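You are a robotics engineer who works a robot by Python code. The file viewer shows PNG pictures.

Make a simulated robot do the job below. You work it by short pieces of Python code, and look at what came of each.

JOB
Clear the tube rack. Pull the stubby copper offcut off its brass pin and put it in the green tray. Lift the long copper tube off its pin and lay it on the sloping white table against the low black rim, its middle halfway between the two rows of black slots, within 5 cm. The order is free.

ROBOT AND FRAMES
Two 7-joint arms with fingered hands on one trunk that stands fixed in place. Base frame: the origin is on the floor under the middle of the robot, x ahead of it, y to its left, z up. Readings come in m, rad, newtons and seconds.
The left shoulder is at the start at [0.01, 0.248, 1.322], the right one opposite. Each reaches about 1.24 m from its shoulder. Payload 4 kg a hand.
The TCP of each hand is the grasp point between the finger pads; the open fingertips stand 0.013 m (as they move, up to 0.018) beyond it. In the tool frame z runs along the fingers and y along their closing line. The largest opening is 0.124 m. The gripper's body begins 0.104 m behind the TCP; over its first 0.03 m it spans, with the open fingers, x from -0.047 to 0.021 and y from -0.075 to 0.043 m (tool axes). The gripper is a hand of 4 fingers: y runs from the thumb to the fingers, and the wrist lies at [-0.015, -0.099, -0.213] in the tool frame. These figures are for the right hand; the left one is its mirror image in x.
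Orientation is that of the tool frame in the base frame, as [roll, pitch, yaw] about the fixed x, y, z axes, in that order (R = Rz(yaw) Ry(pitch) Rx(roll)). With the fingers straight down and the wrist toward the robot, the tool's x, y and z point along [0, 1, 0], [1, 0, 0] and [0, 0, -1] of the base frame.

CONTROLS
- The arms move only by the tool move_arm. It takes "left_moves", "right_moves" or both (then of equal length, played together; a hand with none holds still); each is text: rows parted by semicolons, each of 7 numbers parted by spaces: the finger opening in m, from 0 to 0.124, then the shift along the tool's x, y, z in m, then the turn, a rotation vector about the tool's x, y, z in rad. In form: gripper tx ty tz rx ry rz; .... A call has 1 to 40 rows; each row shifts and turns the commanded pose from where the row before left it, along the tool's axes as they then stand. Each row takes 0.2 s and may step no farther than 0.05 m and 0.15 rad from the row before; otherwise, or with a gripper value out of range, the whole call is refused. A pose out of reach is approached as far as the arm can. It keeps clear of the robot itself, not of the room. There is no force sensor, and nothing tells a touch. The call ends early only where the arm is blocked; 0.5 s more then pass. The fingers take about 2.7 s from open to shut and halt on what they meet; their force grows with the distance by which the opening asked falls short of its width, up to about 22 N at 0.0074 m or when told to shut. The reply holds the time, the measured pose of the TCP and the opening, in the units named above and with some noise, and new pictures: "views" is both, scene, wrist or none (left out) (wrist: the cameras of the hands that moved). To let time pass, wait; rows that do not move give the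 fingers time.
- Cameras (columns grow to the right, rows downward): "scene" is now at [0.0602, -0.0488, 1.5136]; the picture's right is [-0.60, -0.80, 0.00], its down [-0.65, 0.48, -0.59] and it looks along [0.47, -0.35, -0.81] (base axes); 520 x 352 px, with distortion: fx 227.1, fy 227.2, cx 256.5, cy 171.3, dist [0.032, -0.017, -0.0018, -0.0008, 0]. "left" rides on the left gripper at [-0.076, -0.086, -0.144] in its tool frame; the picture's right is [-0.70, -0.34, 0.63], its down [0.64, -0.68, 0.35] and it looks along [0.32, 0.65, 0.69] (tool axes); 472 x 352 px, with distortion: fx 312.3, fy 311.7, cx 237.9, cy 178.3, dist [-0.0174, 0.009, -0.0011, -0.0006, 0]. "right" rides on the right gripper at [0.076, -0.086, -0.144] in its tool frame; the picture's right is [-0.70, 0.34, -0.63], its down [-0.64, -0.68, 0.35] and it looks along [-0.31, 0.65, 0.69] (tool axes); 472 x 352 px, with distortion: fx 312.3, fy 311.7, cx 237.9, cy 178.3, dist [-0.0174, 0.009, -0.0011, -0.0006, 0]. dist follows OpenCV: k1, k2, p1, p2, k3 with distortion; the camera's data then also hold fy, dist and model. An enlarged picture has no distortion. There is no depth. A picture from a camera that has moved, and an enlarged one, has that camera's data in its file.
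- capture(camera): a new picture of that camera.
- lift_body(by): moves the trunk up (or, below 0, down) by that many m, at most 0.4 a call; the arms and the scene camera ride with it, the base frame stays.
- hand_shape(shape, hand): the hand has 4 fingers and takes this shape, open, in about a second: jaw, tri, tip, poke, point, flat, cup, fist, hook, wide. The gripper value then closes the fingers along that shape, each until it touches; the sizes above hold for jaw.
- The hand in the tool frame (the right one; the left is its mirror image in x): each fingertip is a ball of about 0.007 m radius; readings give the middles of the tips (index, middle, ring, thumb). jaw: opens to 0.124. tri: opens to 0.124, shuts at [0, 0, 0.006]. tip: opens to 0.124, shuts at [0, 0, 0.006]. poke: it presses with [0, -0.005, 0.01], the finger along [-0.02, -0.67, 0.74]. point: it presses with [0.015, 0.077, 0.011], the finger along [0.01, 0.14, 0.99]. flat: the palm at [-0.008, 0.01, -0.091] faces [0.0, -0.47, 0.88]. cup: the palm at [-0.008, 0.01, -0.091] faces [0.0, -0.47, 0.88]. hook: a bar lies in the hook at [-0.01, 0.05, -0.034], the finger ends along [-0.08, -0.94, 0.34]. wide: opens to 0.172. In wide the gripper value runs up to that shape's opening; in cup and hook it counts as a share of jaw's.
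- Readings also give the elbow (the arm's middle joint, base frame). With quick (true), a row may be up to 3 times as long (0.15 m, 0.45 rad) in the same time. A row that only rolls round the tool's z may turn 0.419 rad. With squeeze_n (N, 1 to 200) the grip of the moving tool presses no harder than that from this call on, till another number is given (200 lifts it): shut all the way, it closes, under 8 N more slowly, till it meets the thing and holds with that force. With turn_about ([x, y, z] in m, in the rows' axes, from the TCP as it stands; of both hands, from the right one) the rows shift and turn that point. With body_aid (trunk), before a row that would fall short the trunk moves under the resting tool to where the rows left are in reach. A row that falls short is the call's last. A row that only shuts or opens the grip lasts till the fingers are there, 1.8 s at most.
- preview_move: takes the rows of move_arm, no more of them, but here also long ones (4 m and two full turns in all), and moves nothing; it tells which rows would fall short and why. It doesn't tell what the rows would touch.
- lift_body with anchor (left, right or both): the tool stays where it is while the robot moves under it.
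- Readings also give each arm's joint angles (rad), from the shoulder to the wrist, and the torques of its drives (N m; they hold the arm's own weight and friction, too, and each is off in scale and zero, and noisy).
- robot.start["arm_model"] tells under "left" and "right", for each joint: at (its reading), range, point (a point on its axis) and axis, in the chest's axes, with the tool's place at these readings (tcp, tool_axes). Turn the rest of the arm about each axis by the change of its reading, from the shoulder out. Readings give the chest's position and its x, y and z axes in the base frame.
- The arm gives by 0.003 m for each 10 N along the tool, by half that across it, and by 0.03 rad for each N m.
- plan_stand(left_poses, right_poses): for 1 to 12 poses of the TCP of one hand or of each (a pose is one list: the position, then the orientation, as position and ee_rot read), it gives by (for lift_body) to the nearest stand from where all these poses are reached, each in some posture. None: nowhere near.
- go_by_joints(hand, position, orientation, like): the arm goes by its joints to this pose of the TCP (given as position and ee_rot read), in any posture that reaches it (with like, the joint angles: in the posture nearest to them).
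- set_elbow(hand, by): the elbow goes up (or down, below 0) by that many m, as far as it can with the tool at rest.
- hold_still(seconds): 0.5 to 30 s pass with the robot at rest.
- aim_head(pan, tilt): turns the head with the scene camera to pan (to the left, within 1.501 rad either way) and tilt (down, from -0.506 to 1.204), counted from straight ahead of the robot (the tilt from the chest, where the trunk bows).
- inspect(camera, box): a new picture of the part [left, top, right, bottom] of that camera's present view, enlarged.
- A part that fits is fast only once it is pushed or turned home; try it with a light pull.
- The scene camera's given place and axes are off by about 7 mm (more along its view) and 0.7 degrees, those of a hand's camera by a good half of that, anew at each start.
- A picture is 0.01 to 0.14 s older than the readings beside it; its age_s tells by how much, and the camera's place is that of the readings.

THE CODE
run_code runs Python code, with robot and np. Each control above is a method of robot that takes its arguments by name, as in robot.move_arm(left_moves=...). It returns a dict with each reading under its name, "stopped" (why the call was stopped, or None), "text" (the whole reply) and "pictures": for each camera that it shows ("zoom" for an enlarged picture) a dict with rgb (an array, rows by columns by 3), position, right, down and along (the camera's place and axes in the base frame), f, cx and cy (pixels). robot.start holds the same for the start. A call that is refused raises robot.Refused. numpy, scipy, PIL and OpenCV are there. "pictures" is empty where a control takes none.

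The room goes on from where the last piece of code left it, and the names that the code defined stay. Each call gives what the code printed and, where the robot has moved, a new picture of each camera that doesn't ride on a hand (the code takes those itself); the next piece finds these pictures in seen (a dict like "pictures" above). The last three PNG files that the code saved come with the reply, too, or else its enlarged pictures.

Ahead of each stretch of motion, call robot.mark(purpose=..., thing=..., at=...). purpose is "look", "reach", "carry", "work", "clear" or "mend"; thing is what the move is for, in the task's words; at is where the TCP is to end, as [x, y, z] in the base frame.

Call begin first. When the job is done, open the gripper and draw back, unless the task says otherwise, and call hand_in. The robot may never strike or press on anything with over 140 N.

Request:
begin()

```text
The code runs in /workdir/runs/start0.
t: 0.0
left_position: [0.8651, 0.1349, 1.021]
left_ee_rot: [-3.14, -0.001, 1.572]
left_gripper_width: 0.1235
left_shape: jaw
left_fingertips: [[-0.0075, 0.0693, 0.006], [0.0085, 0.0688, 0.0045], [0.0255, 0.0696, -0.0003], [-0.0002, -0.0684, 0.001]]
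left_joint angles: [0.86, 0.328, -0.602, 1.566, 0.389, -1.56, 0.564]
left_joint torques: [46.96, 4.5, 13.17, 13.87, -0.65, 0.6, 0.07]
left_elbow: [0.4077, 0.3955, 1.0194]
right_position: [0.698, -0.5293, 1.0406]
right_ee_rot: [-3.138, 0.0, 1.572]
right_gripper_width: 0.1235
right_shape: jaw
right_fingertips: [[0.0086, 0.069, 0.0048], [-0.0081, 0.0693, 0.0055], [-0.0259, 0.0698, -0.0003], [-0.0002, -0.0694, 0.0012]]
right_joint angles: [0.497, 0.375, 0.304, 1.862, 0.412, -1.803, -0.168]
right_joint torques: [28.74, 26.67, 2.83, 16.3, 0.24, 1.09, 0.23]
right_elbow: [0.2714, -0.4495, 0.9174]
trunk travel left (down, up): [-0.478, 0.0]
chest position: [-0.0241, -0.0016, 1.3198]
chest axes: [[1.0, 0.0, -0.0049], [0.0, 1.0, 0.0014], [0.0049, -0.0014, 1.0]]
head pan, tilt: [-0.641, 0.937]
at 0 s; pictures: scene
```

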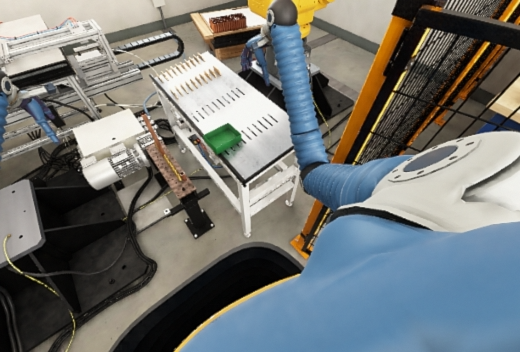

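```python
from PIL import Image
import cv2, json
print({k:(type(v)) for k,v in robot.start.items()})
print(robot.start['arm_model'])
p=robot.start['pictures']['scene']
print({k:v for k,v in p.items() if k!='rgb'})
r=robot.inspect(camera='scene',box=[120,90,230,240])
print(r['text'])
z=r['pictures']['zoom']; print({k:v for k,v in z.items() if k!='rgb'}, z['rgb'].shape)
r=robot.inspect(camera='scene',box=[140,40,310,200])
r=robot.inspect(camera='scene',box=[0,0,330,260])
```

```text
{'stopped': <class 'NoneType'>, 'text': <class 'str'>, 't': <class 'float'>, 'left_position': <class 'list'>, 'left_ee_rot': <class 'list'>, 'left_gripper_width': <class 'float'>, 'left_shape': <class 'str'>, 'left_fingertips': <class 'list'>, 'left_joint angles': <class 'list'>, 'left_joint torques': <class 'list'>, 'left_elbow': <class 'list'>, 'right_position': <class 'list'>, 'right_ee_rot': <class 'list'>, 'right_gripper_width': <class 'float'>, 'right_shape': <class 'str'>, 'right_fingertips': <class 'list'>, 'right_joint angles': <class 'list'>, 'right_joint torques': <class 'list'>, 'right_elbow': <class 'list'>, 'trunk travel left (down, up)': <class 'list'>, 'chest position': <class 'list'>, 'chest axes': <class 'list'>, 'head pan, tilt': <class 'list'>, 'pictures': <class 'dict'>, 'arm_model': <class 'dict'>}
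{'left': {'at': [0.86115, 0.3283, -0.60127, 1.56573, 0.38834, -1.56067, 0.56392], 'range': [[-1.15192, 2.96706], [-0.40143, 2.56563], [-2.56563, 2.56563], [0.03491, 2.51327], [-2.86234, 2.86234], [-2.00713, 2.00713], [-3.00197, 3.00197]], 'point': [[0.0336, 0.1646, 0.0018], [0.0336, 0.2499, 0.0017], [0.1461, 0.3001, -0.094], [0.4331, 0.3976, -0.2988], [0.5633, 0.3276, -0.2433], [0.7843, 0.1536, -0.0777], [0.8177, 0.1535, -0.1213]], 'axis': [[0.0, -1.0, 0.0014], [0.6479, 0.0011, 0.7617], [-0.721, -0.3216, 0.6137], [-0.164, -0.7814, -0.6021], [-0.6769, 0.5331, -0.5075], [-0.4235, -0.846, -0.3238], [-0.6088, 0.0011, 0.7933]], 'slides': [False, False, False, False, False, False, False], 'tcp': [0.8852, 0.1382, -0.29], 'tool_axes': [[-0.0006, 1.0, -0.0019], [1.0, 0.0006, 0.0088], [0.0088, -0.0019, -1.0]]}, 'right': {'at': [0.49794, 0.37525, 0.30386, 1.86157, 0.4126, -1.80223, -0.16738], 'range': [[-1.15192, 2.96706], [-0.40143, 2.56563], [-2.56563, 2.56563], [0.03491, 2.51327], [-2.86234, 2.86234], [-2.00713, 2.00713], [-3.00197, 3.00197]], 'point': [[0.0336, -0.1609, 0.0023], [0.0336, -0.2462, 0.0024], [0.1035, -0.3035, -0.1247], [0.2954, -0.4475, -0.4009], [0.4148, -0.4879, -0.3059], [0.6177, -0.5403, -0.0557], [0.6512, -0.5404, -0.0993]], 'axis': [[0.0, -1.0, 0.0014], [-0.8762, -0.0007, -0.4819], [0.4484, -0.3676, -0.8148], [-0.4307, -0.8876, 0.1634], [0.6218, -0.1606, 0.7666], [-0.1322, -0.9862, -0.0994], [0.6088, -0.0016, -0.7934]], 'slides': [False, False, False, False, False, False, False], 'tcp': [0.7187, -0.5258, -0.268], 'tool_axes': [[0.0, 1.0, -0.002], [1.0, 0.0, 0.0087], [0.0087, -0.002, -1.0]]}}
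{'position': array([ 0.0602, -0.0488,  1.5136]), 'right': array([-0.597 , -0.8022,  0.0018]), 'down': array([-0.6499,  0.4823, -0.5874]), 'along': array([ 0.4704, -0.3519, -0.8093]), 'f': 227.1, 'cx': 256.5, 'cy': 171.3, 'fy': 227.2, 'dist': array([ 0.032 , -0.017 , -0.0018, -0.0008,  0.    ]), 'model': 'radial', 'age_s': 0.028}
2.37 times; it has an f, cx and cy of its own
{'position': array([ 0.0602, -0.0488,  1.5136]), 'right': array([-0.597 , -0.8022,  0.0018]), 'down': array([-0.6499,  0.4823, -0.5874]), 'along': array([ 0.4704, -0.3519, -0.8093]), 'f': 537.1, 'cx': 450.7, 'cy': 191.0, 'age_s': 0.028} (353, 520, 3)
at 0 s; pictures: 002_zoom.png, 003_zoom.png, 004_zoom.png
```

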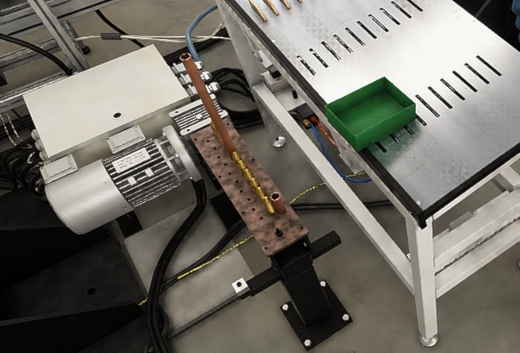

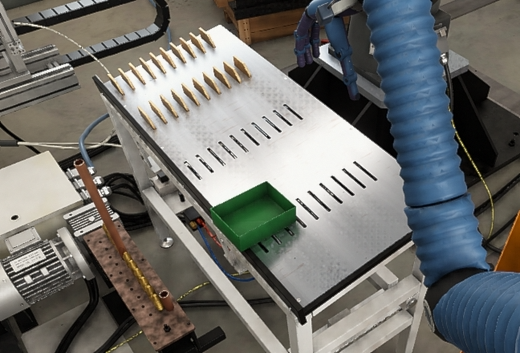

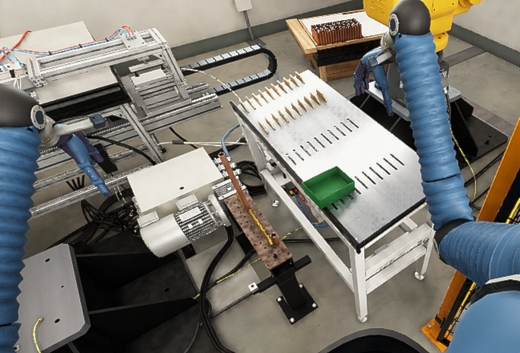

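```python
def save(p,name,s=1):
    im=Image.fromarray(p['rgb'])
    if s!=1: im=im.resize((im.width*s,im.height*s),Image.LANCZOS)
    im.save(name)
P={}
P['l0']=robot.capture(camera='left')['pictures']['left']
P['r0']=robot.capture(camera='right')['pictures']['right']
P['s0']=robot.capture(camera='scene')['pictures']['scene']
P['s0rack']=robot.inspect(camera='scene',box=[130,110,210,205])['pictures']['zoom']
save(P['l0'],'l0.png',2);save(P['r0'],'r0.png',2);save(P['s0rack'],'s0rack.png',2)
for k in P: print(k,{a:b for a,b in P[k].items() if a!='rgb'})
```

```text
l0 {'position': array([0.7799, 0.059 , 1.1632]), 'right': array([-0.3364, -0.6959, -0.6344]), 'down': array([-0.682 ,  0.6447, -0.3454]), 'along': array([ 0.6495,  0.3165, -0.6915]), 'f': 312.3, 'cx': 237.9, 'cy': 178.3, 'fy': 311.7, 'dist': array([-0.0174,  0.009 , -0.0011, -0.0006,  0.    ]), 'model': 'radial', 'age_s': 0.032}
r0 {'position': array([ 0.6123, -0.4518,  1.1863]), 'right': array([ 0.3375, -0.6962,  0.6336]), 'down': array([-0.6814, -0.6451, -0.3458]), 'along': array([ 0.6495, -0.3149, -0.6921]), 'f': 312.3, 'cx': 237.9, 'cy': 178.3, 'fy': 311.7, 'dist': array([-0.0174,  0.009 , -0.0011, -0.0006,  0.    ]), 'model': 'radial', 'age_s': 0.038}
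s0 {'position': array([ 0.0602, -0.0488,  1.5136]), 'right': array([-0.597 , -0.8022,  0.0018]), 'down': array([-0.6499,  0.4823, -0.5874]), 'along': array([ 0.4704, -0.3519, -0.8093]), 'f': 227.1, 'cx': 256.5, 'cy': 171.3, 'fy': 227.2, 'dist': array([ 0.032 , -0.017 , -0.0018, -0.0008,  0.    ]), 'model': 'radial', 'age_s': 0.028}
s0rack {'position': array([ 0.0602, -0.0488,  1.5136]), 'right': array([-0.597 , -0.8022,  0.0018]), 'down': array([-0.6499,  0.4823, -0.5874]), 'along': array([ 0.4704, -0.3519, -0.8093]), 'f': 848.1, 'cx': 580.3, 'cy': 227.4, 'age_s': 0.028}
at 0 s; pictures: l0.png, r0.png, s0rack.png
```

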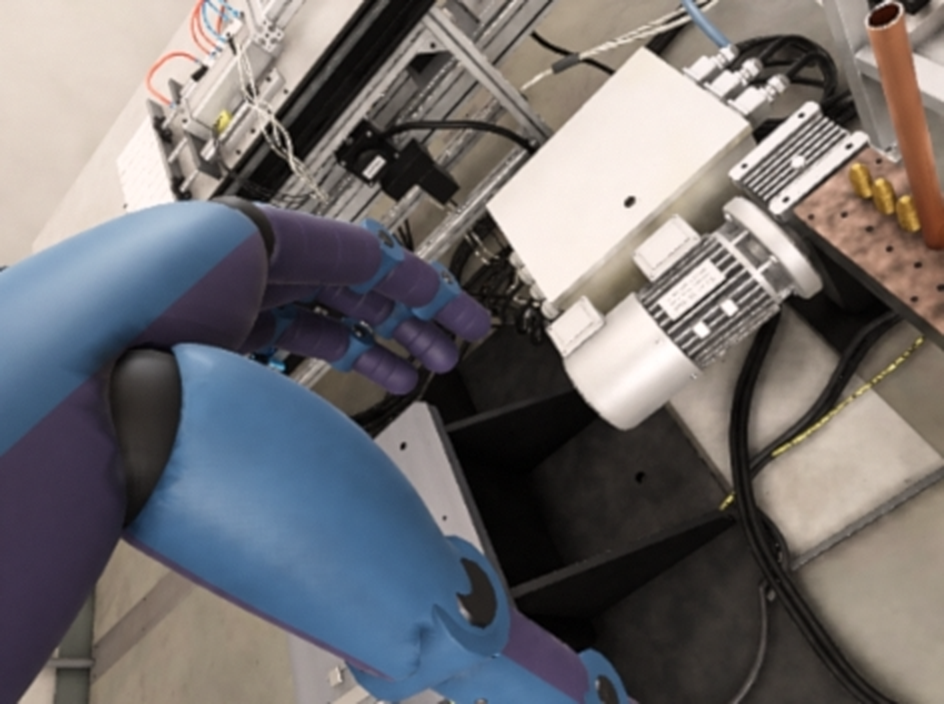

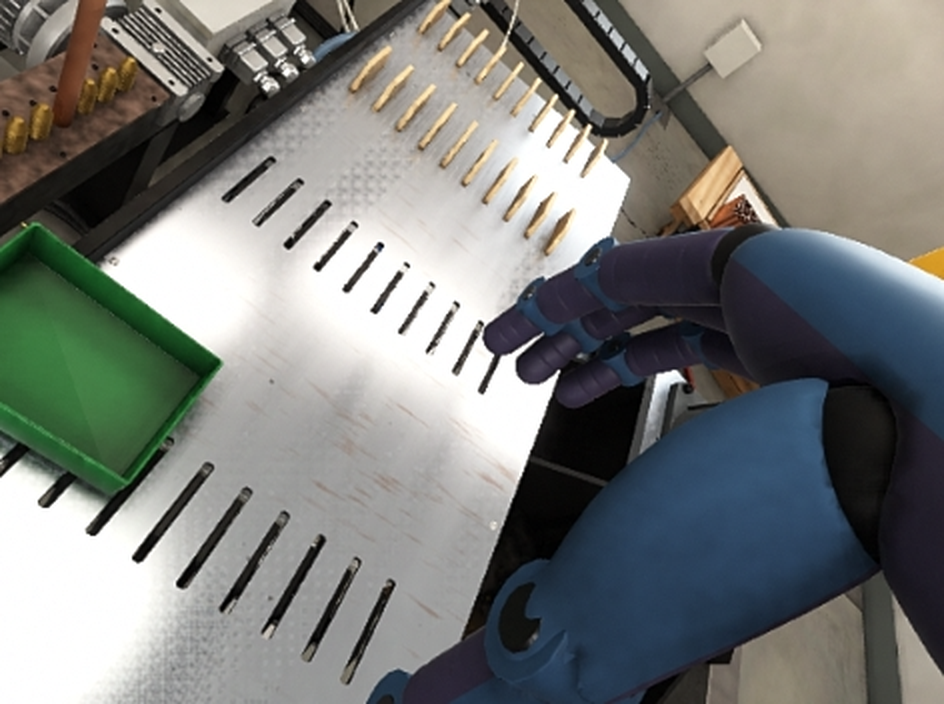

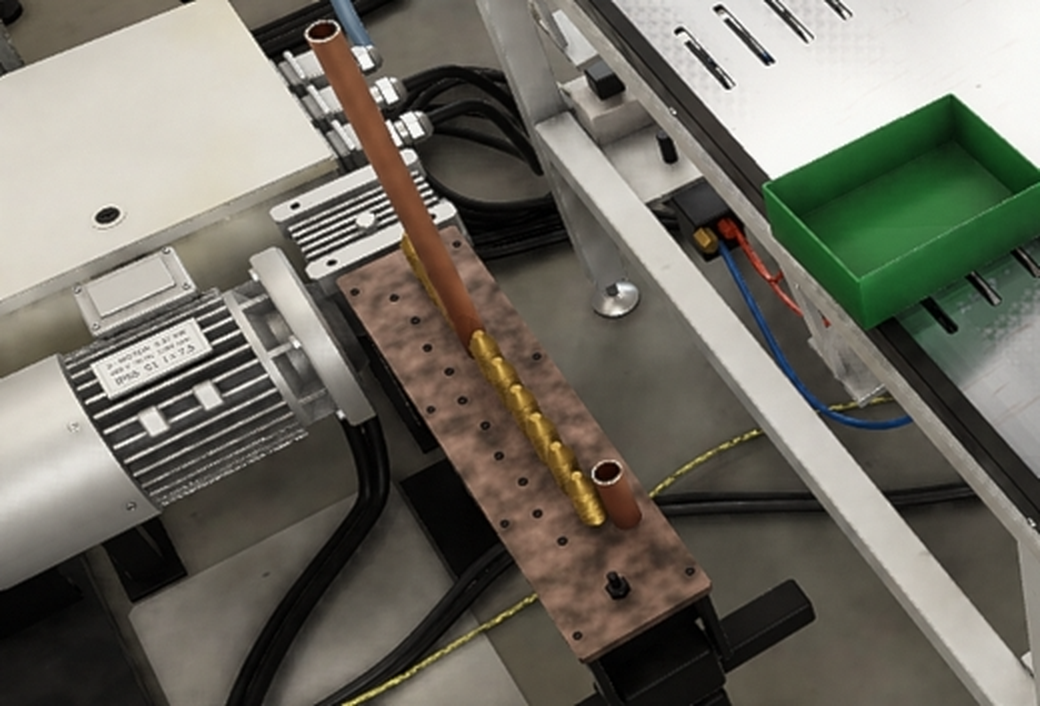

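```python
def zoom(cam,box,name,s=2):
    P[name]=robot.inspect(camera=cam,box=box)['pictures']['zoom']
    save(P[name],name+'.png',s); return P[name]
def ray(p,u,v,s=1):
    # u,v in an s-times upscaled picture
    u=(u+.5)/s-.5; v=(v+.5)/s-.5
    if 'dist' in p:
        K=np.array([[p['f'],0,p['cx']],[0,p['fy'],p['cy']],[0,0,1]])
        x,y=cv2.undistortPoints(np.array([[[u,v]]],float),K,np.array(p['dist']))[0,0]
    else: x=(u-p['cx'])/p['f']; y=(v-p['cy'])/p['f']
    d=p['along']+x*p['right']+y*p['down']
    return np.array(p['position']),d/np.linalg.norm(d)
def tri(*rays):
    A=np.zeros((3,3));b=np.zeros(3)
    for o,d in rays:
        M=np.eye(3)-np.outer(d,d);A+=M;b+=M@o
    X=np.linalg.solve(A,b)
    return X,[float(np.linalg.norm(np.cross(X-o,d))) for o,d in rays]
def proj(p,X,s=1):
    d=np.array(X)-p['position']; z=d@p['along']; x=d@p['right']/z; y=d@p['down']/z
    if 'dist' in p:
        k1,k2,p1,p2,k3=p['dist']; r2=x*x+y*y; g=1+k1*r2+k2*r2*r2
        x,y=x*g+2*p1*x*y+p2*(r2+2*x*x), y*g+p1*(r2+2*y*y)+2*p2*x*y
        u,v=p['f']*x+p['cx'],p['fy']*y+p['cy']
    else: u,v=p['f']*x+p['cx'],p['f']*y+p['cy']
    return np.array([(u+.5)*s-.5,(v+.5)*s-.5])
def atz(r,z):
    o,d=r; return o+d*(z-o[2])/d[2]
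np.set_printoptions(precision=4,suppress=True)
zoom('left',[340,0,472,170],'l0rack')
zoom('right',[0,0,140,130],'r0rack')
zoom('right',[0,90,150,270],'r0tray')
```

```text
at 0 s; pictures: l0rack.png, r0rack.png, r0tray.png
```

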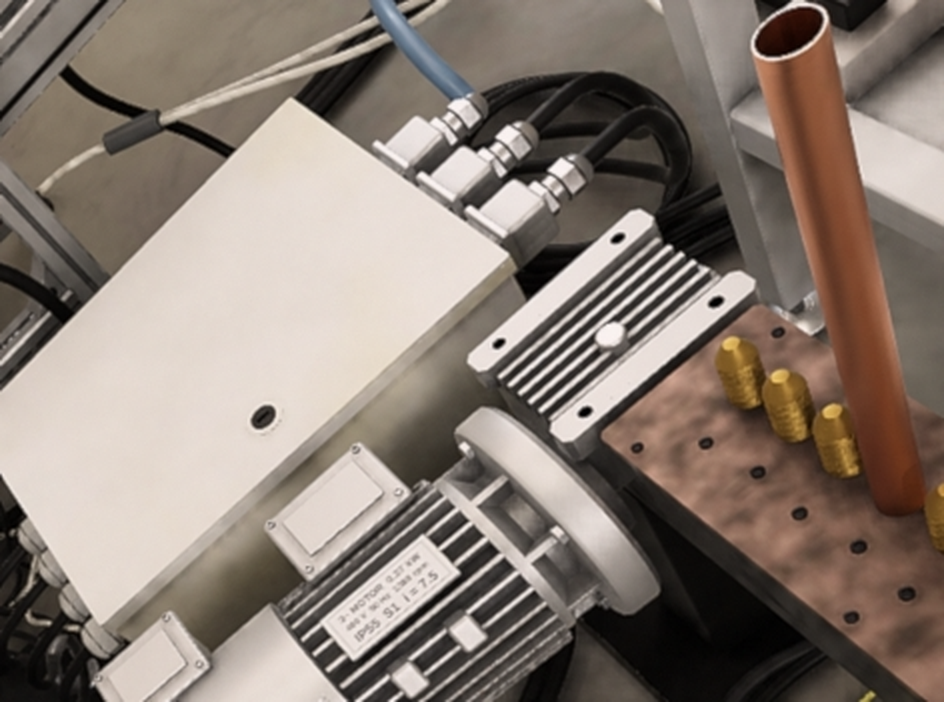

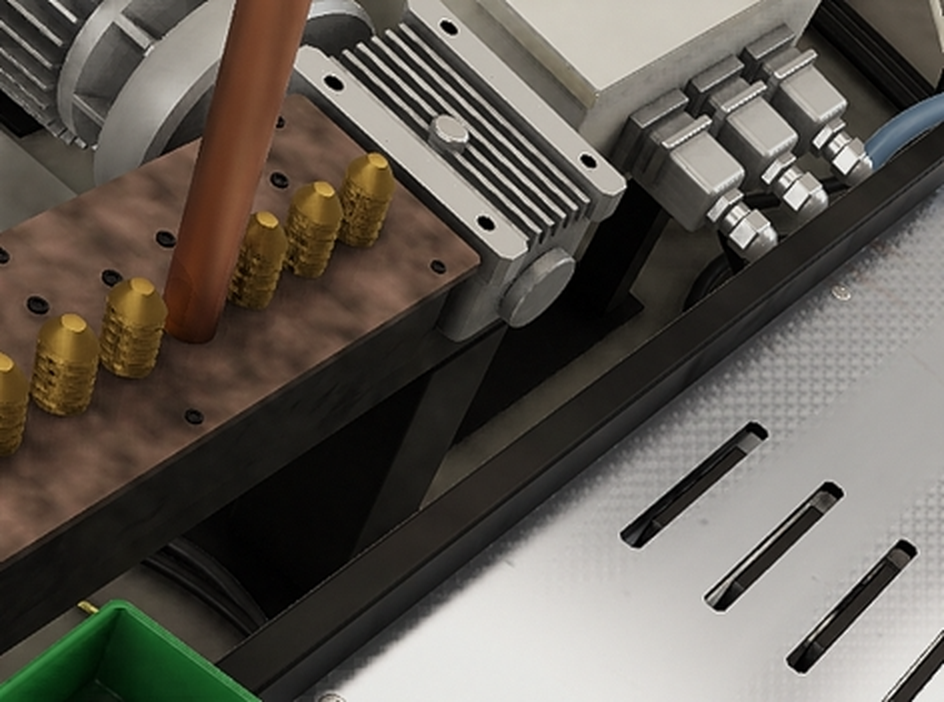

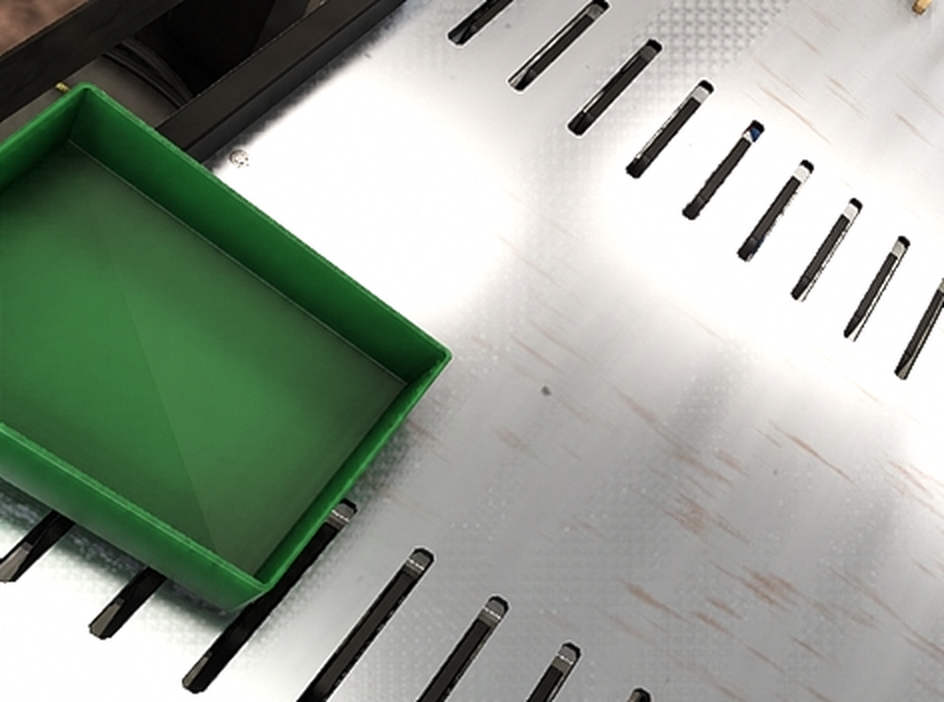

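```python
zoom('scene',[185,100,290,190],'s0tab')
zoom('scene',[160,85,250,145],'s0tab2')
zoom('scene',[140,135,210,205],'s0rack2')
```

```text
at 0 s; pictures: s0tab.png, s0tab2.png, s0rack2.png
```

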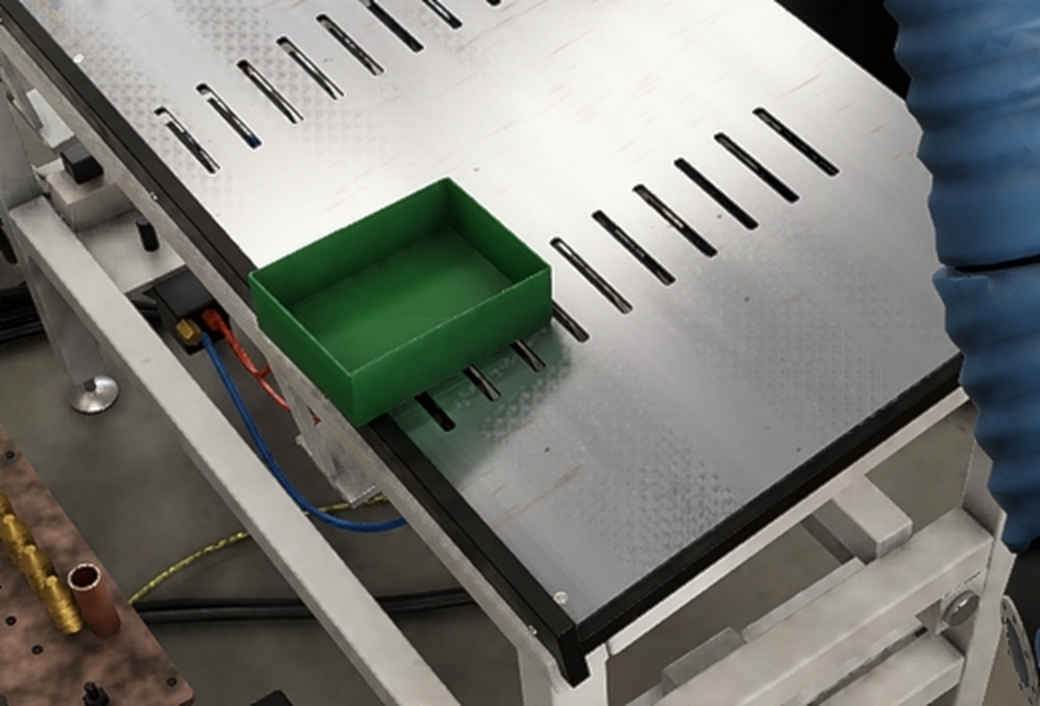

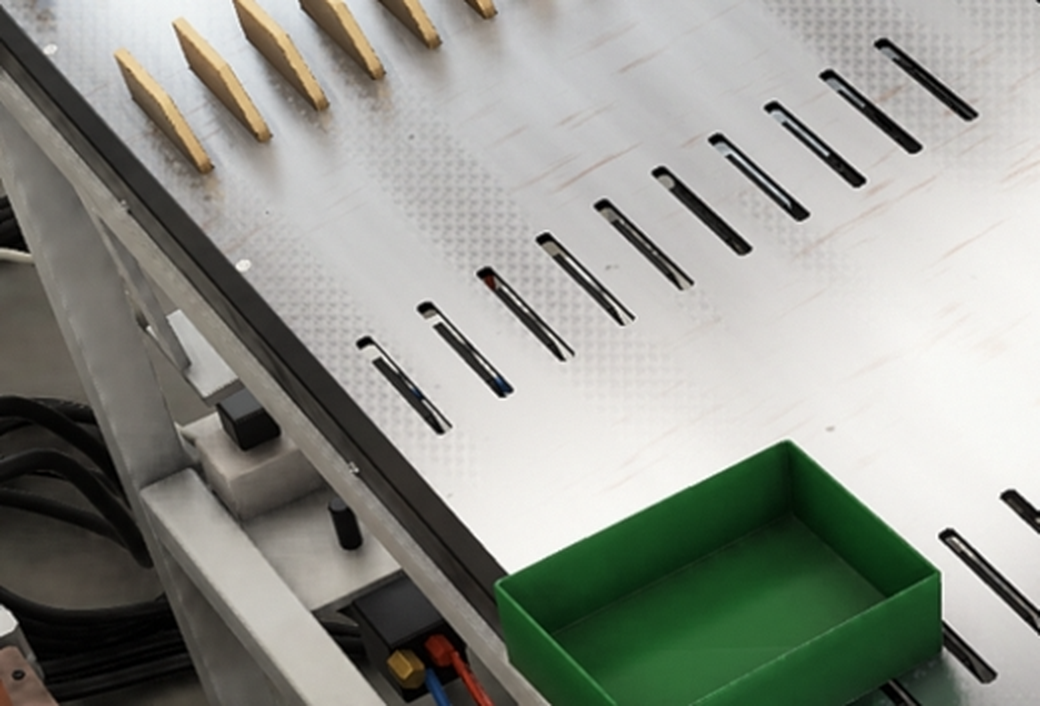

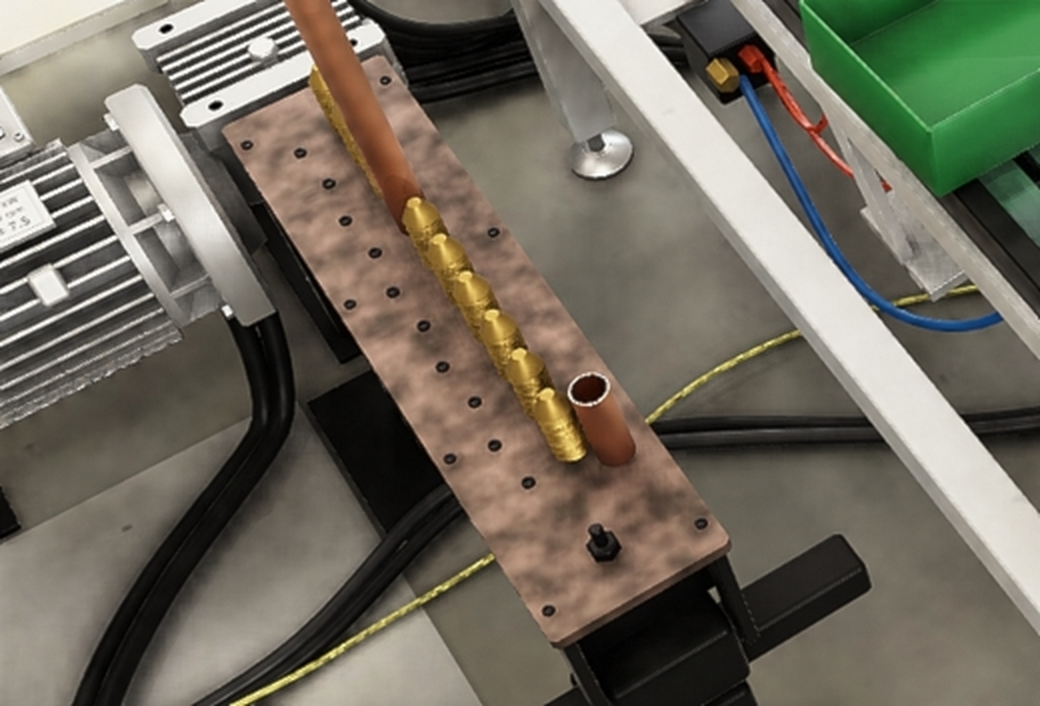

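```python
F={
'knob':[('s0rack2',262,47),('l0rack',609,336),('r0rack',449,128)],
'gA':[('s0rack2',166,29),('l0rack',498,344),('r0rack',448,26)],
'gB':[('s0rack2',215,105),('l0rack',585,412),('r0rack',333,82)],
'gC':[('l0rack',618,237),('r0rack',589,161)],
'gD':[('l0rack',716,302),('r0rack',485,222)],
'pFL':[('s0rack2',247,145),('l0rack',637,447),('r0rack',279,122)],
'pFR':[('s0rack2',385,80),('l0rack',778,332),('r0rack',438,267)],
'pMR':[('s0rack2',493,232),('r0rack',194,416)],
'pML':[('s0rack2',349,304),('l0rack',851,617)],
'h1':[('s0rack2',300,153),('l0rack',706,443),('r0rack',280,180)],
'h2':[('s0rack2',329,184),('l0rack',758,472)],
'h3':[('s0rack2',345,221),('l0rack',799,514),('r0rack',165,239)],
'h4':[('s0rack2',375,253),('l0rack',858,547),('r0rack',111,276)],
'h5':[('s0rack2',393,292),('l0rack',907,594),('r0rack',37,304)],
'pin1':[('l0rack',732,343),('r0rack',376,160)],
'pin2':[('l0rack',780,376),('r0rack',323,188)],
'pin3':[('l0rack',834,411),('r0rack',266,219)],
'pin5':[('s0rack2',415,202),('r0rack',141,286)],
'pin6':[('s0rack2',439,238),('r0rack',73,322)],
'top':[('s0rack',322,32),('l0rack',790,31)],
'trayFL':[('s0tab',252,274),('r0tray',84,86)],
'trayFR':[('s0tab',447,180),('r0tray',450,354)],
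'trayNR':[('s0tab',549,267),('r0tray',266,592)],
'trayFRb':[('s0tab',451,226),('r0tray',408,384)],
'f1f':[('s0tab2',364,341),('r0rack',759,428)],
'f1n':[('s0tab2',443,430),('r0rack',629,541)],
'f2f':[('s0tab2',425,306),('r0rack',833,488)],
'f2n':[('s0tab2',506,393),('r0rack',714,606)],
'f3f':[('s0tab2',484,271),('r0rack',906,546)],
'f3n':[('s0tab2',566,356),('r0rack',797,666)],
'f8f':[('s0tab2',772,105),('r0tray',903,240)],
'f8n':[('s0tab2',858,183),('r0tray',850,335)],
'f10f':[('s0tab2',882,42),('r0',499,353)],
'f10n':[('s0tab2',970,116),('r0',482,391)],
'n10f':[('s0tab',760,112),('r0',391,582)],
'n10n':[('s0tab',833,173),('r0',346,681)],
'n5f':[('s0tab',556,241),('r0tray',424,554)],
'n5n':[('s0tab',627,310),('r0',137,559)],
'n4n':[('s0tab',582,339),('r0tray',192,686)],
'n3n':[('s0tab',539,369),('r0tray',99,631)],
'n2n':[('s0tab',494,398),('r0tray',6,576)],
'screw':[('s0tab2',243,266),('r0rack',841,293)],
'lock':[('s0rack',107,215),('l0rack',263,417)],
}
X={}
for k,v in F.items():
    X[k],e=tri(*[ray(P[n],u,w,2) for n,u,w in v]); print(k,X[k],np.round(e,4))
```

```text
knob [ 1.3334 -0.1265  0.4268] [0.0183 0.012  0.01  ]
gA [ 1.3883 -0.0826  0.427 ] [0.0196 0.0129 0.0107]
gB [ 1.3009 -0.0831  0.427 ] [0.018  0.0125 0.0097]
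gC [ 1.3763 -0.1827  0.4497] [0.0025 0.0025]
gD [ 1.2904 -0.1817  0.449 ] [0.0026 0.0026]
pFL [ 1.2603 -0.0867  0.4223] [0.0176 0.0123 0.0097]
pFR [ 1.2566 -0.1797  0.4264] [0.0179 0.0119 0.0095]
pMR [ 1.1236 -0.1697  0.388 ] [0.0052 0.0052]
pML [ 1.0914 -0.0862  0.4231] [0.0123 0.0123]
h1 [ 1.231  -0.1108  0.4245] [0.0172 0.012  0.0096]
h2 [ 1.187  -0.1137  0.4274] [0.0136 0.0136]
h3 [ 1.1599 -0.1107  0.4241] [0.0157 0.0114 0.0087]
h4 [ 1.1238 -0.1148  0.4252] [0.0153 0.0111 0.0088]
h5 [ 1.0881 -0.1111  0.425 ] [0.0146 0.0108 0.0085]
pin1 [ 1.2289 -0.1529  0.4966] [0.0022 0.0022]
pin2 [ 1.1947 -0.1526  0.4959] [0.0023 0.0023]
pin3 [ 1.1593 -0.1528  0.4959] [0.0023 0.0023]
pin5 [ 1.1197 -0.1354  0.4463] [0.0058 0.0058]
pin6 [ 1.0829 -0.1355  0.4473] [0.0052 0.0052]
top [ 1.1056 -0.1395  0.7774] [0.0111 0.0111]
trayFL [ 0.8515 -0.3154  0.7217] [0.0023 0.0023]
trayFR [ 0.8715 -0.4707  0.6985] [0.0003 0.0003]
trayNR [ 0.7502 -0.4741  0.7123] [0.0032 0.0032]
trayFRb [ 0.8667 -0.4669  0.6628] [0.0005 0.0005]
f1f [ 1.1315 -0.3724  0.6372] [0.0059 0.0059]
f1n [ 1.0435 -0.372   0.6389] [0.0034 0.0034]
f2f [ 1.1341 -0.4088  0.6391] [0.0055 0.0055]
f2n [ 1.0469 -0.4093  0.6399] [0.0028 0.0028]
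f3f [ 1.1386 -0.4457  0.6401] [0.0049 0.0049]
f3n [ 1.0519 -0.4463  0.6406] [0.0024 0.0024]
f8f [ 1.1802 -0.6469  0.6277] [0.0021 0.0021]
f8n [ 1.0855 -0.6448  0.6323] [0.0011 0.0011]
f10f [ 1.1672 -0.7233  0.6388] [0.0082 0.0082]
f10n [ 1.1053 -0.7334  0.6246] [0.0034 0.0034]
n10f [ 0.8122 -0.6968  0.6852] [0.0062 0.0062]
n10n [ 0.7224 -0.6887  0.6998] [0.0078 0.0078]
n5f [ 0.8103 -0.5163  0.6641] [0.0019 0.0019]
n5n [ 0.7227 -0.5139  0.6727] [0.0033 0.0033]
n4n [ 0.7222 -0.4779  0.6685] [0.0034 0.0034]
n3n [ 0.7218 -0.4427  0.6636] [0.0022 0.0022]
n2n [ 0.7219 -0.4079  0.6592] [0.0021 0.0021]
screw [ 1.2294 -0.3516  0.6331] [0.0074 0.0074]
lock [1.5155 0.0581 0.3906] [0.017 0.017]
at 0 s; pictures: none, as the robot has not moved
```

```python
from scipy.optimize import least_squares
from scipy.spatial.transform import Rotation as Rot
def camof(n): return {'s':'scene','l':'left','r':'right'}[n[0]]
CAL={c:np.zeros(6) for c in ['scene','left','right']}
def corr(n,cal=None):
    cal=cal or CAL
    p=P[n]; c=cal[camof(n)]
    R=np.array([p['right'],p['down'],p['along']]).T
    U,_,Vt=np.linalg.svd(R); R=U@Vt
    R2=R@Rot.from_rotvec(c[3:]).as_matrix()
    q=dict(p); q['position']=p['position']+R@c[:3]; q['right'],q['down'],q['along']=R2.T
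    return q
def BA(F,extra=None,sig=1.5):
    keys=list(F); cams=['scene','left','right']
    x0=np.concatenate([CAL[c] for c in cams]+[tri(*[ray(corr(n),u,w,2) for n,u,w in F[k]])[0] for k in keys])
    names=sorted({n for k in keys for n,_,_ in F[k]})
    def res(x):
        cal={c:x[6*i:6*i+6] for i,c in enumerate(cams)}
        Q={n:corr(n,cal) for n in names}
        XX={k:x[18+3*i:21+3*i] for i,k in enumerate(keys)}
        r=[]
        for k in keys:
            for n,u,w in F[k]:
                r+=list((proj(Q[n],XX[k],2)-[u,w])/sig)
        r+=list(cal['scene']/np.array([.004,.004,.007,.007,.007,.007]))
        for c in ['left','right']: r+=list(cal[c]/np.array([.0025,.0025,.004,.004,.004,.004]))
        if extra: r+=list(extra(XX))
        return np.array(r)
    s=least_squares(res,x0,loss='soft_l1',f_scale=2)
    x=s.x
    for i,c in enumerate(cams): CAL[c]=x[6*i:6*i+6]
    XX={k:x[18+3*i:21+3*i] for i,k in enumerate(keys)}
    for k in keys:
        print(k,XX[k],[np.round(proj(corr(n),XX[k],2)-[u,w],1).tolist() for n,u,w in F[k]])
    print(CAL,s.cost)
    return XX
for k in ['f10f','f10n']: F.pop(k)
X=BA(F)
```

```text
knob [ 1.3264 -0.1335  0.4426] [[-0.7, 0.5], [0.4, -0.3], [0.2, 0.1]]
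gA [ 1.3798 -0.0904  0.4437] [[-0.3, -0.7], [-0.0, 0.2], [-0.3, 0.5]]
gB [ 1.2932 -0.0907  0.4441] [[0.5, 0.0], [-0.2, 0.1], [0.0, -0.2]]
gC [ 1.3795 -0.1817  0.4445] [[0.1, 0.2], [0.1, -0.1]]
gD [ 1.2928 -0.1808  0.4443] [[-0.1, -0.1], [-0.1, 0.1]]
pFL [ 1.253  -0.0942  0.4396] [[0.6, -0.4], [-0.5, -0.0], [-0.4, 0.1]]
pFR [ 1.2513 -0.186   0.4411] [[0.6, 0.0], [-0.2, 0.2], [0.1, -0.4]]
pMR [ 1.0906 -0.1858  0.4414] [[0.1, 0.1], [0.0, -0.1]]
pML [ 1.0909 -0.0935  0.4414] [[-0.1, 0.1], [0.0, -0.1]]
h1 [ 1.2246 -0.1179  0.4412] [[0.4, -0.3], [-0.4, -0.2], [-0.4, 0.2]]
h2 [ 1.1892 -0.1219  0.441 ] [[0.1, -0.1], [-0.0, 0.1]]
h3 [ 1.1542 -0.1175  0.4409] [[-0.0, 0.5], [0.1, -0.2], [0.1, -0.2]]
h4 [ 1.1186 -0.1214  0.442 ] [[-1.0, -0.1], [0.2, -0.2], [-0.0, 0.5]]
h5 [ 1.0834 -0.1176  0.4418] [[-0.9, 0.3], [0.3, -0.4], [-0.0, 0.3]]
pin1 [ 1.2307 -0.1521  0.4926] [[0.2, 0.4], [0.3, -0.2]]
pin2 [ 1.1963 -0.1518  0.4922] [[0.1, 0.1], [0.1, -0.1]]
pin3 [ 1.1606 -0.1521  0.4924] [[0.0, 0.0], [0.0, -0.0]]
pin5 [ 1.0893 -0.1528  0.4939] [[0.1, 0.1], [0.0, -0.1]]
pin6 [ 1.055  -0.1525  0.4937] [[0.4, 0.3], [0.1, -0.3]]
top [ 1.1238 -0.152   0.7724] [[-0.0, 0.1], [-0.0, -0.0]]
trayFL [ 0.8347 -0.3233  0.7533] [[-0.7, -0.4], [-0.1, 0.4]]
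trayFR [ 0.8457 -0.4687  0.7415] [[-0.9, -0.3], [0.0, 0.5]]
trayNR [ 0.7367 -0.4739  0.7454] [[1.5, 0.2], [-0.2, -0.7]]
trayFRb [ 0.8425 -0.4655  0.7062] [[-0.8, -0.2], [0.0, 0.5]]
f1f [ 1.0874 -0.3774  0.6865] [[-0.9, -0.9], [-0.4, 1.0]]
f1n [ 1.0069 -0.377   0.6858] [[0.9, 0.7], [0.3, -0.8]]
f2f [ 1.0859 -0.411   0.6918] [[-0.7, -0.6], [-0.3, 0.7]]
f2n [ 1.0068 -0.4115  0.6902] [[1.1, 0.8], [0.3, -1.0]]
f3f [ 1.0854 -0.4444  0.6967] [[-0.2, -0.2], [-0.1, 0.2]]
f3n [ 1.0077 -0.4453  0.6946] [[1.0, 0.7], [0.2, -0.9]]
f8f [ 1.0842 -0.6131  0.7197] [[-0.3, -0.2], [-0.1, 0.4]]
f8n [ 1.0106 -0.6153  0.7148] [[0.3, 0.1], [-0.0, -0.3]]
n10f [ 0.7919 -0.6834  0.7237] [[-1.1, 0.3], [0.8, 1.1]]
n10n [ 0.7118 -0.6811  0.7274] [[0.6, -0.2], [-0.4, -0.5]]
n5f [ 0.7911 -0.5121  0.7047] [[-2.1, -0.2], [0.2, 1.1]]
n5n [ 0.7115 -0.512   0.7053] [[-0.5, -0.0], [0.2, 0.5]]
n4n [ 0.7114 -0.478   0.7008] [[1.0, 0.1], [-0.1, -0.5]]
n3n [ 0.7117 -0.4442  0.6954] [[-0.1, -0.0], [0.0, 0.1]]
n2n [ 0.7122 -0.4113  0.6903] [[1.0, 0.2], [-0.1, -0.5]]
screw [ 1.1798 -0.3583  0.6822] [[-0.1, -0.1], [-0.0, 0.1]]
lock [1.497  0.0466 0.4232] [[0.4, -0.6], [-0.2, 0.6]]
{'scene': array([ 0.0013, -0.0008, -0.001 ,  0.0124,  0.0044,  0.0116]), 'left': array([-0.0004, -0.0005, -0.    , -0.002 , -0.0013, -0.003 ]), 'right': array([-0.001 ,  0.0001,  0.0002, -0.0026, -0.0021, -0.0003])} 12.304082473146519
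at 0 s; pictures: none, as the robot has not moved
```

```python
zoom('scene',[195,115,255,165],'s0tray')
zoom('right',[0,95,60,150],'r0trayA')
zoom('right',[0,190,110,280],'r0trayB')
```

```text
at 0 s; pictures: s0tray.png, r0trayA.png, r0trayB.png
```

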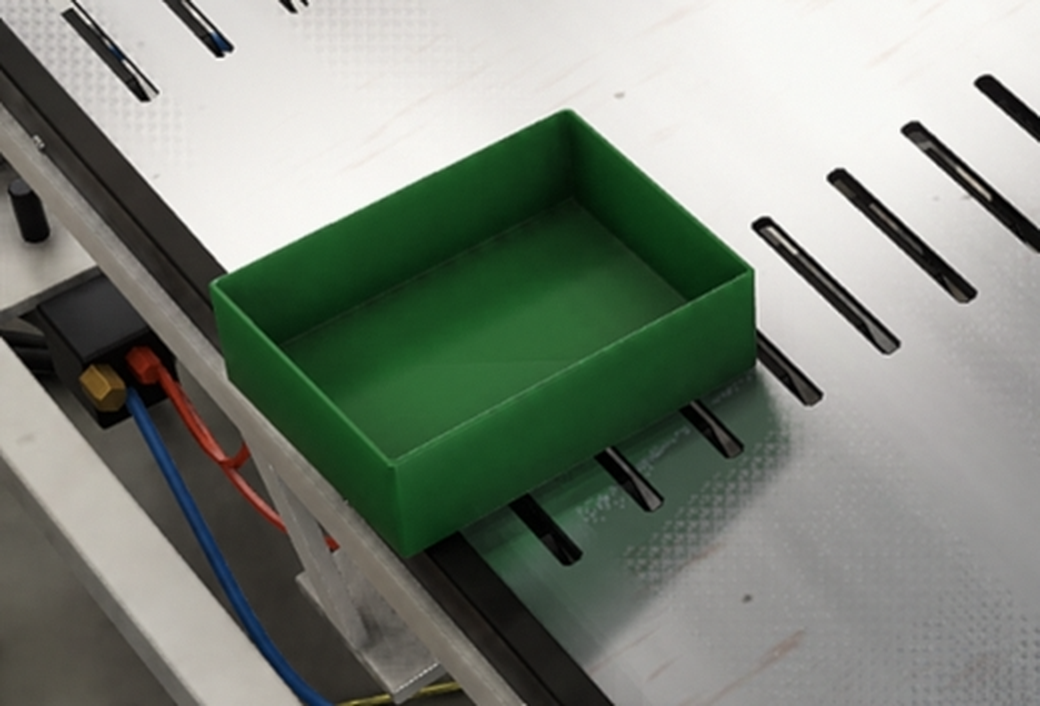

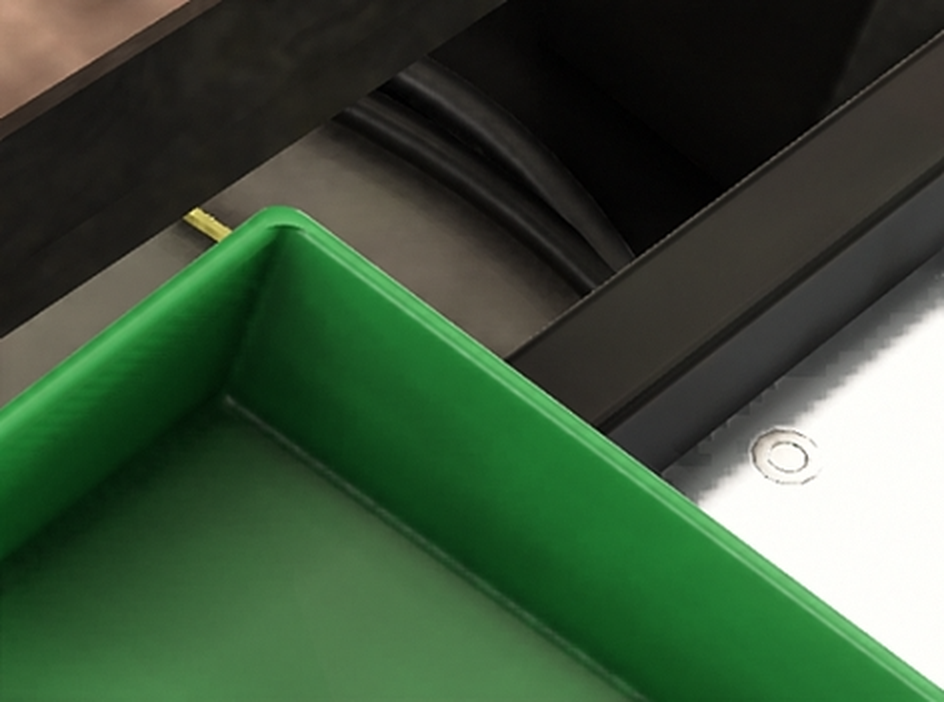

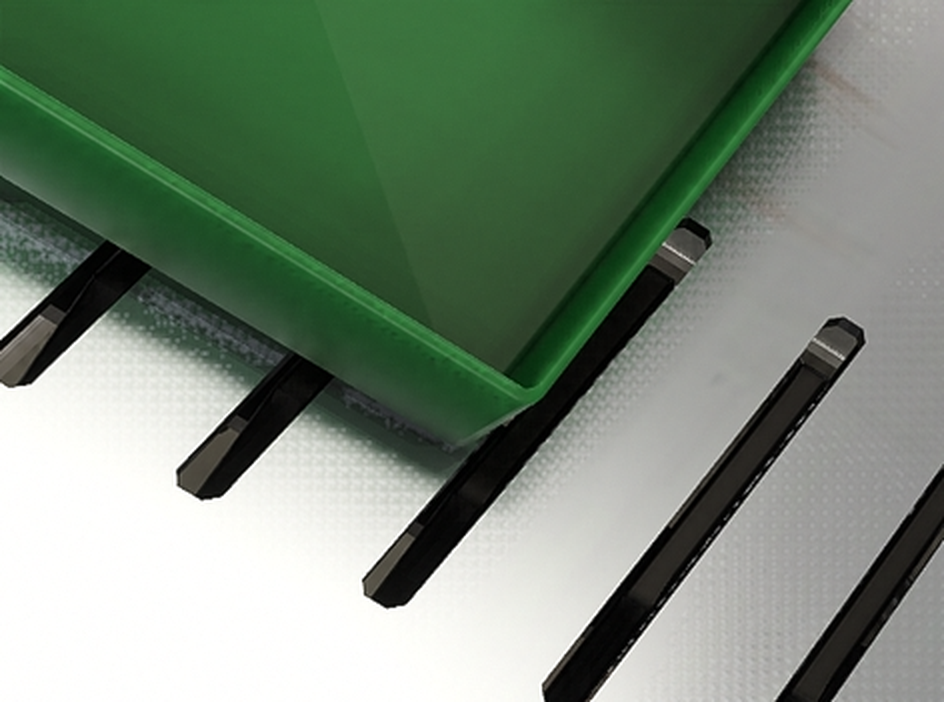

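```python
def R_(n,u,v): return ray(corr(n),u,v,2)
ks=[k for k in X if k[0] in 'fn' and k[1].isdigit()]+['screw']
A=np.array([X[k] for k in ks]); co=np.linalg.lstsq(np.c_[A[:,:2],np.ones(len(A))],A[:,2],rcond=None)[0]
print('plane',co,np.degrees(np.arctan(co[1])),A[:,2]-np.c_[A[:,:2],np.ones(len(A))]@co)
def ontab(r,h=0):
    o,d=r; t=(co[0]*o[0]+co[1]*o[1]+co[2]+h-o[2])/(d[2]-co[0]*d[0]-co[1]*d[1]); return o+t*d
def aty(r,y):
    o,d=r; return o+d*(y-o[1])/d[1]
print('rim foot',ontab(R_('r0trayA',663,470)),ontab(R_('r0trayA',943,245)),ontab(R_('r0rack',262,698)),ontab(R_('r0rack',943,178)))
# edges along x: intersect in the yz plane
def yz(r1,r2):
    (o1,d1),(o2,d2)=r1,r2
    t=np.linalg.solve(np.c_[d1[1:],-d2[1:]],(o2-o1)[1:]); return o1+t[0]*d1,o2+t[1]*d2
print('rim top inner',yz(R_('r0trayA',607,432),R_('s0tray',613,705)))
print('rim top outer',yz(R_('r0trayA',505,360),R_('s0tray',563,705)))
print('tray NR bottom',tri(R_('r0trayB',458,447),R_('s0tray',756,365)))
print('tray NR top',tri(R_('r0trayB',538,397),R_('s0tray',752,268)))
print('tray FL top',tri(R_('r0trayA',280,213),R_('s0tray',215,285)))
for z in [.745,.75,.755,.76]: print('tray NL top',atz(R_('s0tray',396,463),z))
for z in [.705,.71,.715,.72]: print('tray NL bot',atz(R_('s0tray',407,558),z))
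print('offcut base',atz(R_('s0rack2',615,449),.441), 'last pin base',atz(R_('s0rack2',570,448),.441),'tip',atz(R_('s0rack2',546,394),.493))
for z in [.49,.5,.51,.52,.53]: print('offcut top',atz(R_('s0rack2',589,389),z))
for n,a,b in [('l0rack',(752,45),(829,17)),('s0rack',(304,36),(341,28))]:
    print('dia',np.linalg.norm(atz(R_(n,*a),.7724)-atz(R_(n,*b),.7724)))
print('dia offcut',np.linalg.norm(atz(R_('s0rack2',568,393),.52)-atz(R_('s0rack2',610,385),.52)))
print('tube base',atz(R_('l0rack',898,500),.441),atz(R_('r0rack',190,327),.441))
for n,u,v in [('s0rack2',597,528),('s0rack2',602,546),('s0rack2',548,610),('s0rack2',700,523),('s0rack2',555,643),('s0rack2',731,541)]: print(atz(R_(n,u,v),.441))
print('near rim', ontab(R_('s0tab',578,625),.025),ontab(R_('s0tab',960,352),.025))
```

```text
plane [-0.0014 -0.1296  0.6389] -7.3867773982417715 [ 0.0002 -0.0006  0.0011 -0.0007  0.0017 -0.0006  0.0028 -0.0025 -0.0027
  0.0012  0.0006  0.0011  0.001  -0.0001 -0.0009 -0.0015]
rim foot [ 0.8762 -0.3501  0.6831] [ 0.9266 -0.3499  0.683 ] [ 0.8763 -0.344   0.6823] [ 1.2833 -0.3483  0.6823]
rim top inner (array([ 0.8646, -0.3473,  0.704 ]), array([ 0.638 , -0.3473,  0.704 ]))
rim top outer (array([ 0.864 , -0.3346,  0.7038]), array([ 0.6478, -0.3346,  0.7038]))
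tray NR bottom (array([ 0.7365, -0.4721,  0.7011]), [0.00035621614076231914, 0.0003562161407622237])
tray NR top (array([ 0.7381, -0.4745,  0.745 ]), [0.0003118486760037198, 0.00031184867600338265])
tray FL top (array([ 0.8359, -0.3231,  0.7516]), [0.000684797818139576, 0.0006847978181395933])
tray NL top [ 0.7345 -0.3318  0.745 ]
tray NL top [ 0.7302 -0.33    0.75  ]
tray NL top [ 0.7258 -0.3281  0.755 ]
tray NL top [ 0.7214 -0.3263  0.76  ]
tray NL bot [ 0.7307 -0.3271  0.705 ]
tray NL bot [ 0.7266 -0.3253  0.71  ]
tray NL bot [ 0.7225 -0.3236  0.715 ]
tray NL bot [ 0.7183 -0.3219  0.72  ]
offcut base [ 0.8998 -0.1716  0.441 ] last pin base [ 0.916  -0.1516  0.441 ] tip [ 0.9156 -0.1523  0.493 ]
offcut top [ 0.9068 -0.173   0.49  ]
offcut top [ 0.8986 -0.1718  0.5   ]
offcut top [ 0.8903 -0.1706  0.51  ]
offcut top [ 0.882  -0.1694  0.52  ]
offcut top [ 0.8737 -0.1682  0.53  ]
dia 0.021692972607155008
dia 0.023881073485455616
dia offcut 0.02214296268214528
tube base [ 1.1266 -0.1502  0.441 ] [ 1.1259 -0.154   0.441 ]
[ 0.8575 -0.1394  0.441 ]
[ 0.8451 -0.1362  0.441 ]
[ 0.8257 -0.0945  0.441 ]
[ 0.8258 -0.1863  0.441 ]
[ 0.8047 -0.0885  0.441 ]
[ 0.8048 -0.1943  0.441 ]
near rim [ 0.5328 -0.3466  0.7081] [ 0.5337 -0.6249  0.7442]
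at 0 s; pictures: none, as the robot has not moved
```

```python
def eul(R): return list(Rot.from_matrix(R).as_euler('xyz'))
def frame(y,z):
    z=np.array(z,float);z/=np.linalg.norm(z);y=np.array(y,float);y-=z*(y@z);y/=np.linalg.norm(y)
    return np.c_[np.cross(y,z),y,z]
def pose(p,R): return [float(a) for a in list(p)+eul(R)]
Rpick=frame([0,-1,0],[1,0,0])
Rplace=frame([0,-1,0.13],[0,-0.13,-1])
Roff=frame([0.77,-0.64,0],[0,0,-1])
Rtray=frame([np.cos(.07),np.sin(.07),0],[0,0,-1])
L={'tube':pose([1.122,-.152,.607],Rpick),'tubeup':pose([1.122,-.152,.70],Rpick),'place':pose([.90,-.385,.702],Rplace),'off':pose([.8995,-.172,.49],Roff),'drop':pose([.786,-.40,.73],Roff)}
for k,v in L.items(): print(k,robot.plan_stand(left_poses=[v])['text'])
print('all',robot.plan_stand(left_poses=list(L.values()))['text'])
print('right',robot.plan_stand(right_poses=[pose([.786,-.397,.728],Rtray),pose([.786,-.55,.80],Rtray)])['text'])
for a in [-60,-40,-20,20]:
    c,s=np.cos(np.radians(a)),np.sin(np.radians(a))
    print(a,'thumbdown',robot.plan_stand(left_poses=[pose([1.122,-.152,.607],frame([s,-c,0],[c,s,0]))])['text'])
    print(a,'thumbup',robot.plan_stand(left_poses=[pose([1.122,-.152,.607],frame([-s,c,0],[c,s,0]))])['text'])
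```

```text
code9:11: UserWarning: Gimbal lock detected. Setting third angle to zero since it is not possible to uniquely determine all angles.
  L={'tube':pose([1.122,-.152,.607],Rpick),'tubeup':pose([1.122,-.152,.70],Rpick),'place':pose([.90,-.385,.702],Rplace),'off':pose([.8995,-.172,.49],Roff),'drop':pose([.786,-.40,.73],Roff)}
tube by: -0.4
tubeup by: -0.4
place by: None
off by: -0.4
drop by: -0.4
all by: None
right by: 0.0
code9:17: UserWarning: Gimbal lock detected. Setting third angle to zero since it is not possible to uniquely determine all angles.
  print(a,'thumbdown',robot.plan_stand(left_poses=[pose([1.122,-.152,.607],frame([s,-c,0],[c,s,0]))])['text'])
-60 thumbdown by: None
code9:18: UserWarning: Gimbal lock detected. Setting third angle to zero since it is not possible to uniquely determine all angles.
  print(a,'thumbup',robot.plan_stand(left_poses=[pose([1.122,-.152,.607],frame([-s,c,0],[c,s,0]))])['text'])
-60 thumbup by: -0.4
-40 thumbdown by: None
-40 thumbup by: -0.4
-20 thumbdown by: -0.4
-20 thumbup by: None
20 thumbdown by: -0.4
20 thumbup by: None
at 0 s; pictures: scene
```

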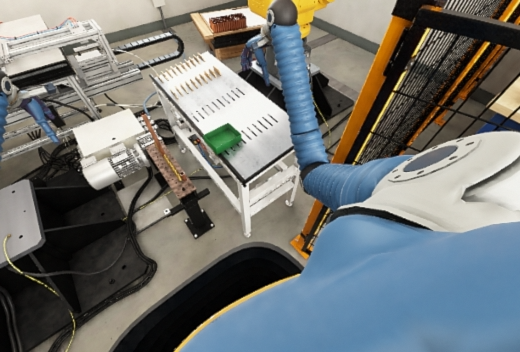

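```python
import warnings; warnings.filterwarnings('ignore')
AM=robot.start['arm_model']
def fk(h,q,chest=None):
    m=AM[h]; T=np.eye(4); pts=[]
    for i in range(7):
        a=np.array(m['axis'][i]);a=a/np.linalg.norm(a);p=np.array(m['point'][i])
        pts.append(T[:3,:3]@p+T[:3,3])
        R=Rot.from_rotvec(a*(q[i]-m['at'][i])).as_matrix(); D=np.eye(4);D[:3,:3]=R;D[:3,3]=p-R@p; T=T@D
    Ra=np.array(m['tool_axes']).T; U,_,Vt=np.linalg.svd(Ra); Ra=U@Vt
    p=T[:3,:3]@np.array(m['tcp'])+T[:3,3]; R=T[:3,:3]@Ra; pts=np.array(pts)
    if chest is not None:
        c,C=chest; return c+C@p,C@R,c+pts@C.T
    return p,R,pts
def chest_of(r): return np.array(r['chest position']),np.array(r['chest axes']).T
S=robot.start
print(fk('left',S['left_joint angles'],chest_of(S)))
for tilt in [0,10,20,30,40]:
  for sgn in [1,-1]:
    t=np.radians(tilt)
    R=frame([0,-sgn,0],[0,-np.sin(t),-np.cos(t)])
    print('tilt',tilt,'sgn',sgn,[robot.plan_stand(left_poses=[pose([x,-.385,.702],R)])['text'] for x in (.80,.86,.92)])
```

```text
(array([0.8592, 0.1362, 1.0246]), array([[ 0.0007,  1.    ,  0.0029],
       [ 1.    , -0.0007, -0.001 ],
       [-0.001 ,  0.0029, -1.    ]]), array([[0.0095, 0.163 , 1.3217],
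       [0.0095, 0.2483, 1.3217],
       [0.1214, 0.2986, 1.2254],
       [0.4072, 0.3962, 1.0189],
       [0.5377, 0.326 , 1.0735],
       [0.7596, 0.1516, 1.2375],
       [0.7927, 0.1515, 1.1937]]))
tilt 0 sgn 1 ['by: -0.4', 'by: None', 'by: None']
tilt 0 sgn -1 ['by: None', 'by: None', 'by: None']
tilt 10 sgn 1 ['by: -0.4', 'by: -0.4', 'by: None']
tilt 10 sgn -1 ['by: None', 'by: None', 'by: None']
tilt 20 sgn 1 ['by: -0.4', 'by: -0.4', 'by: None']
tilt 20 sgn -1 ['by: None', 'by: None', 'by: None']
tilt 30 sgn 1 ['by: -0.4', 'by: -0.4', 'by: None']
tilt 30 sgn -1 ['by: -0.4', 'by: None', 'by: None']
tilt 40 sgn 1 ['by: -0.4', 'by: -0.4', 'by: None']
tilt 40 sgn -1 ['by: -0.4', 'by: -0.4', 'by: None']
at 0 s; pictures: scene
```

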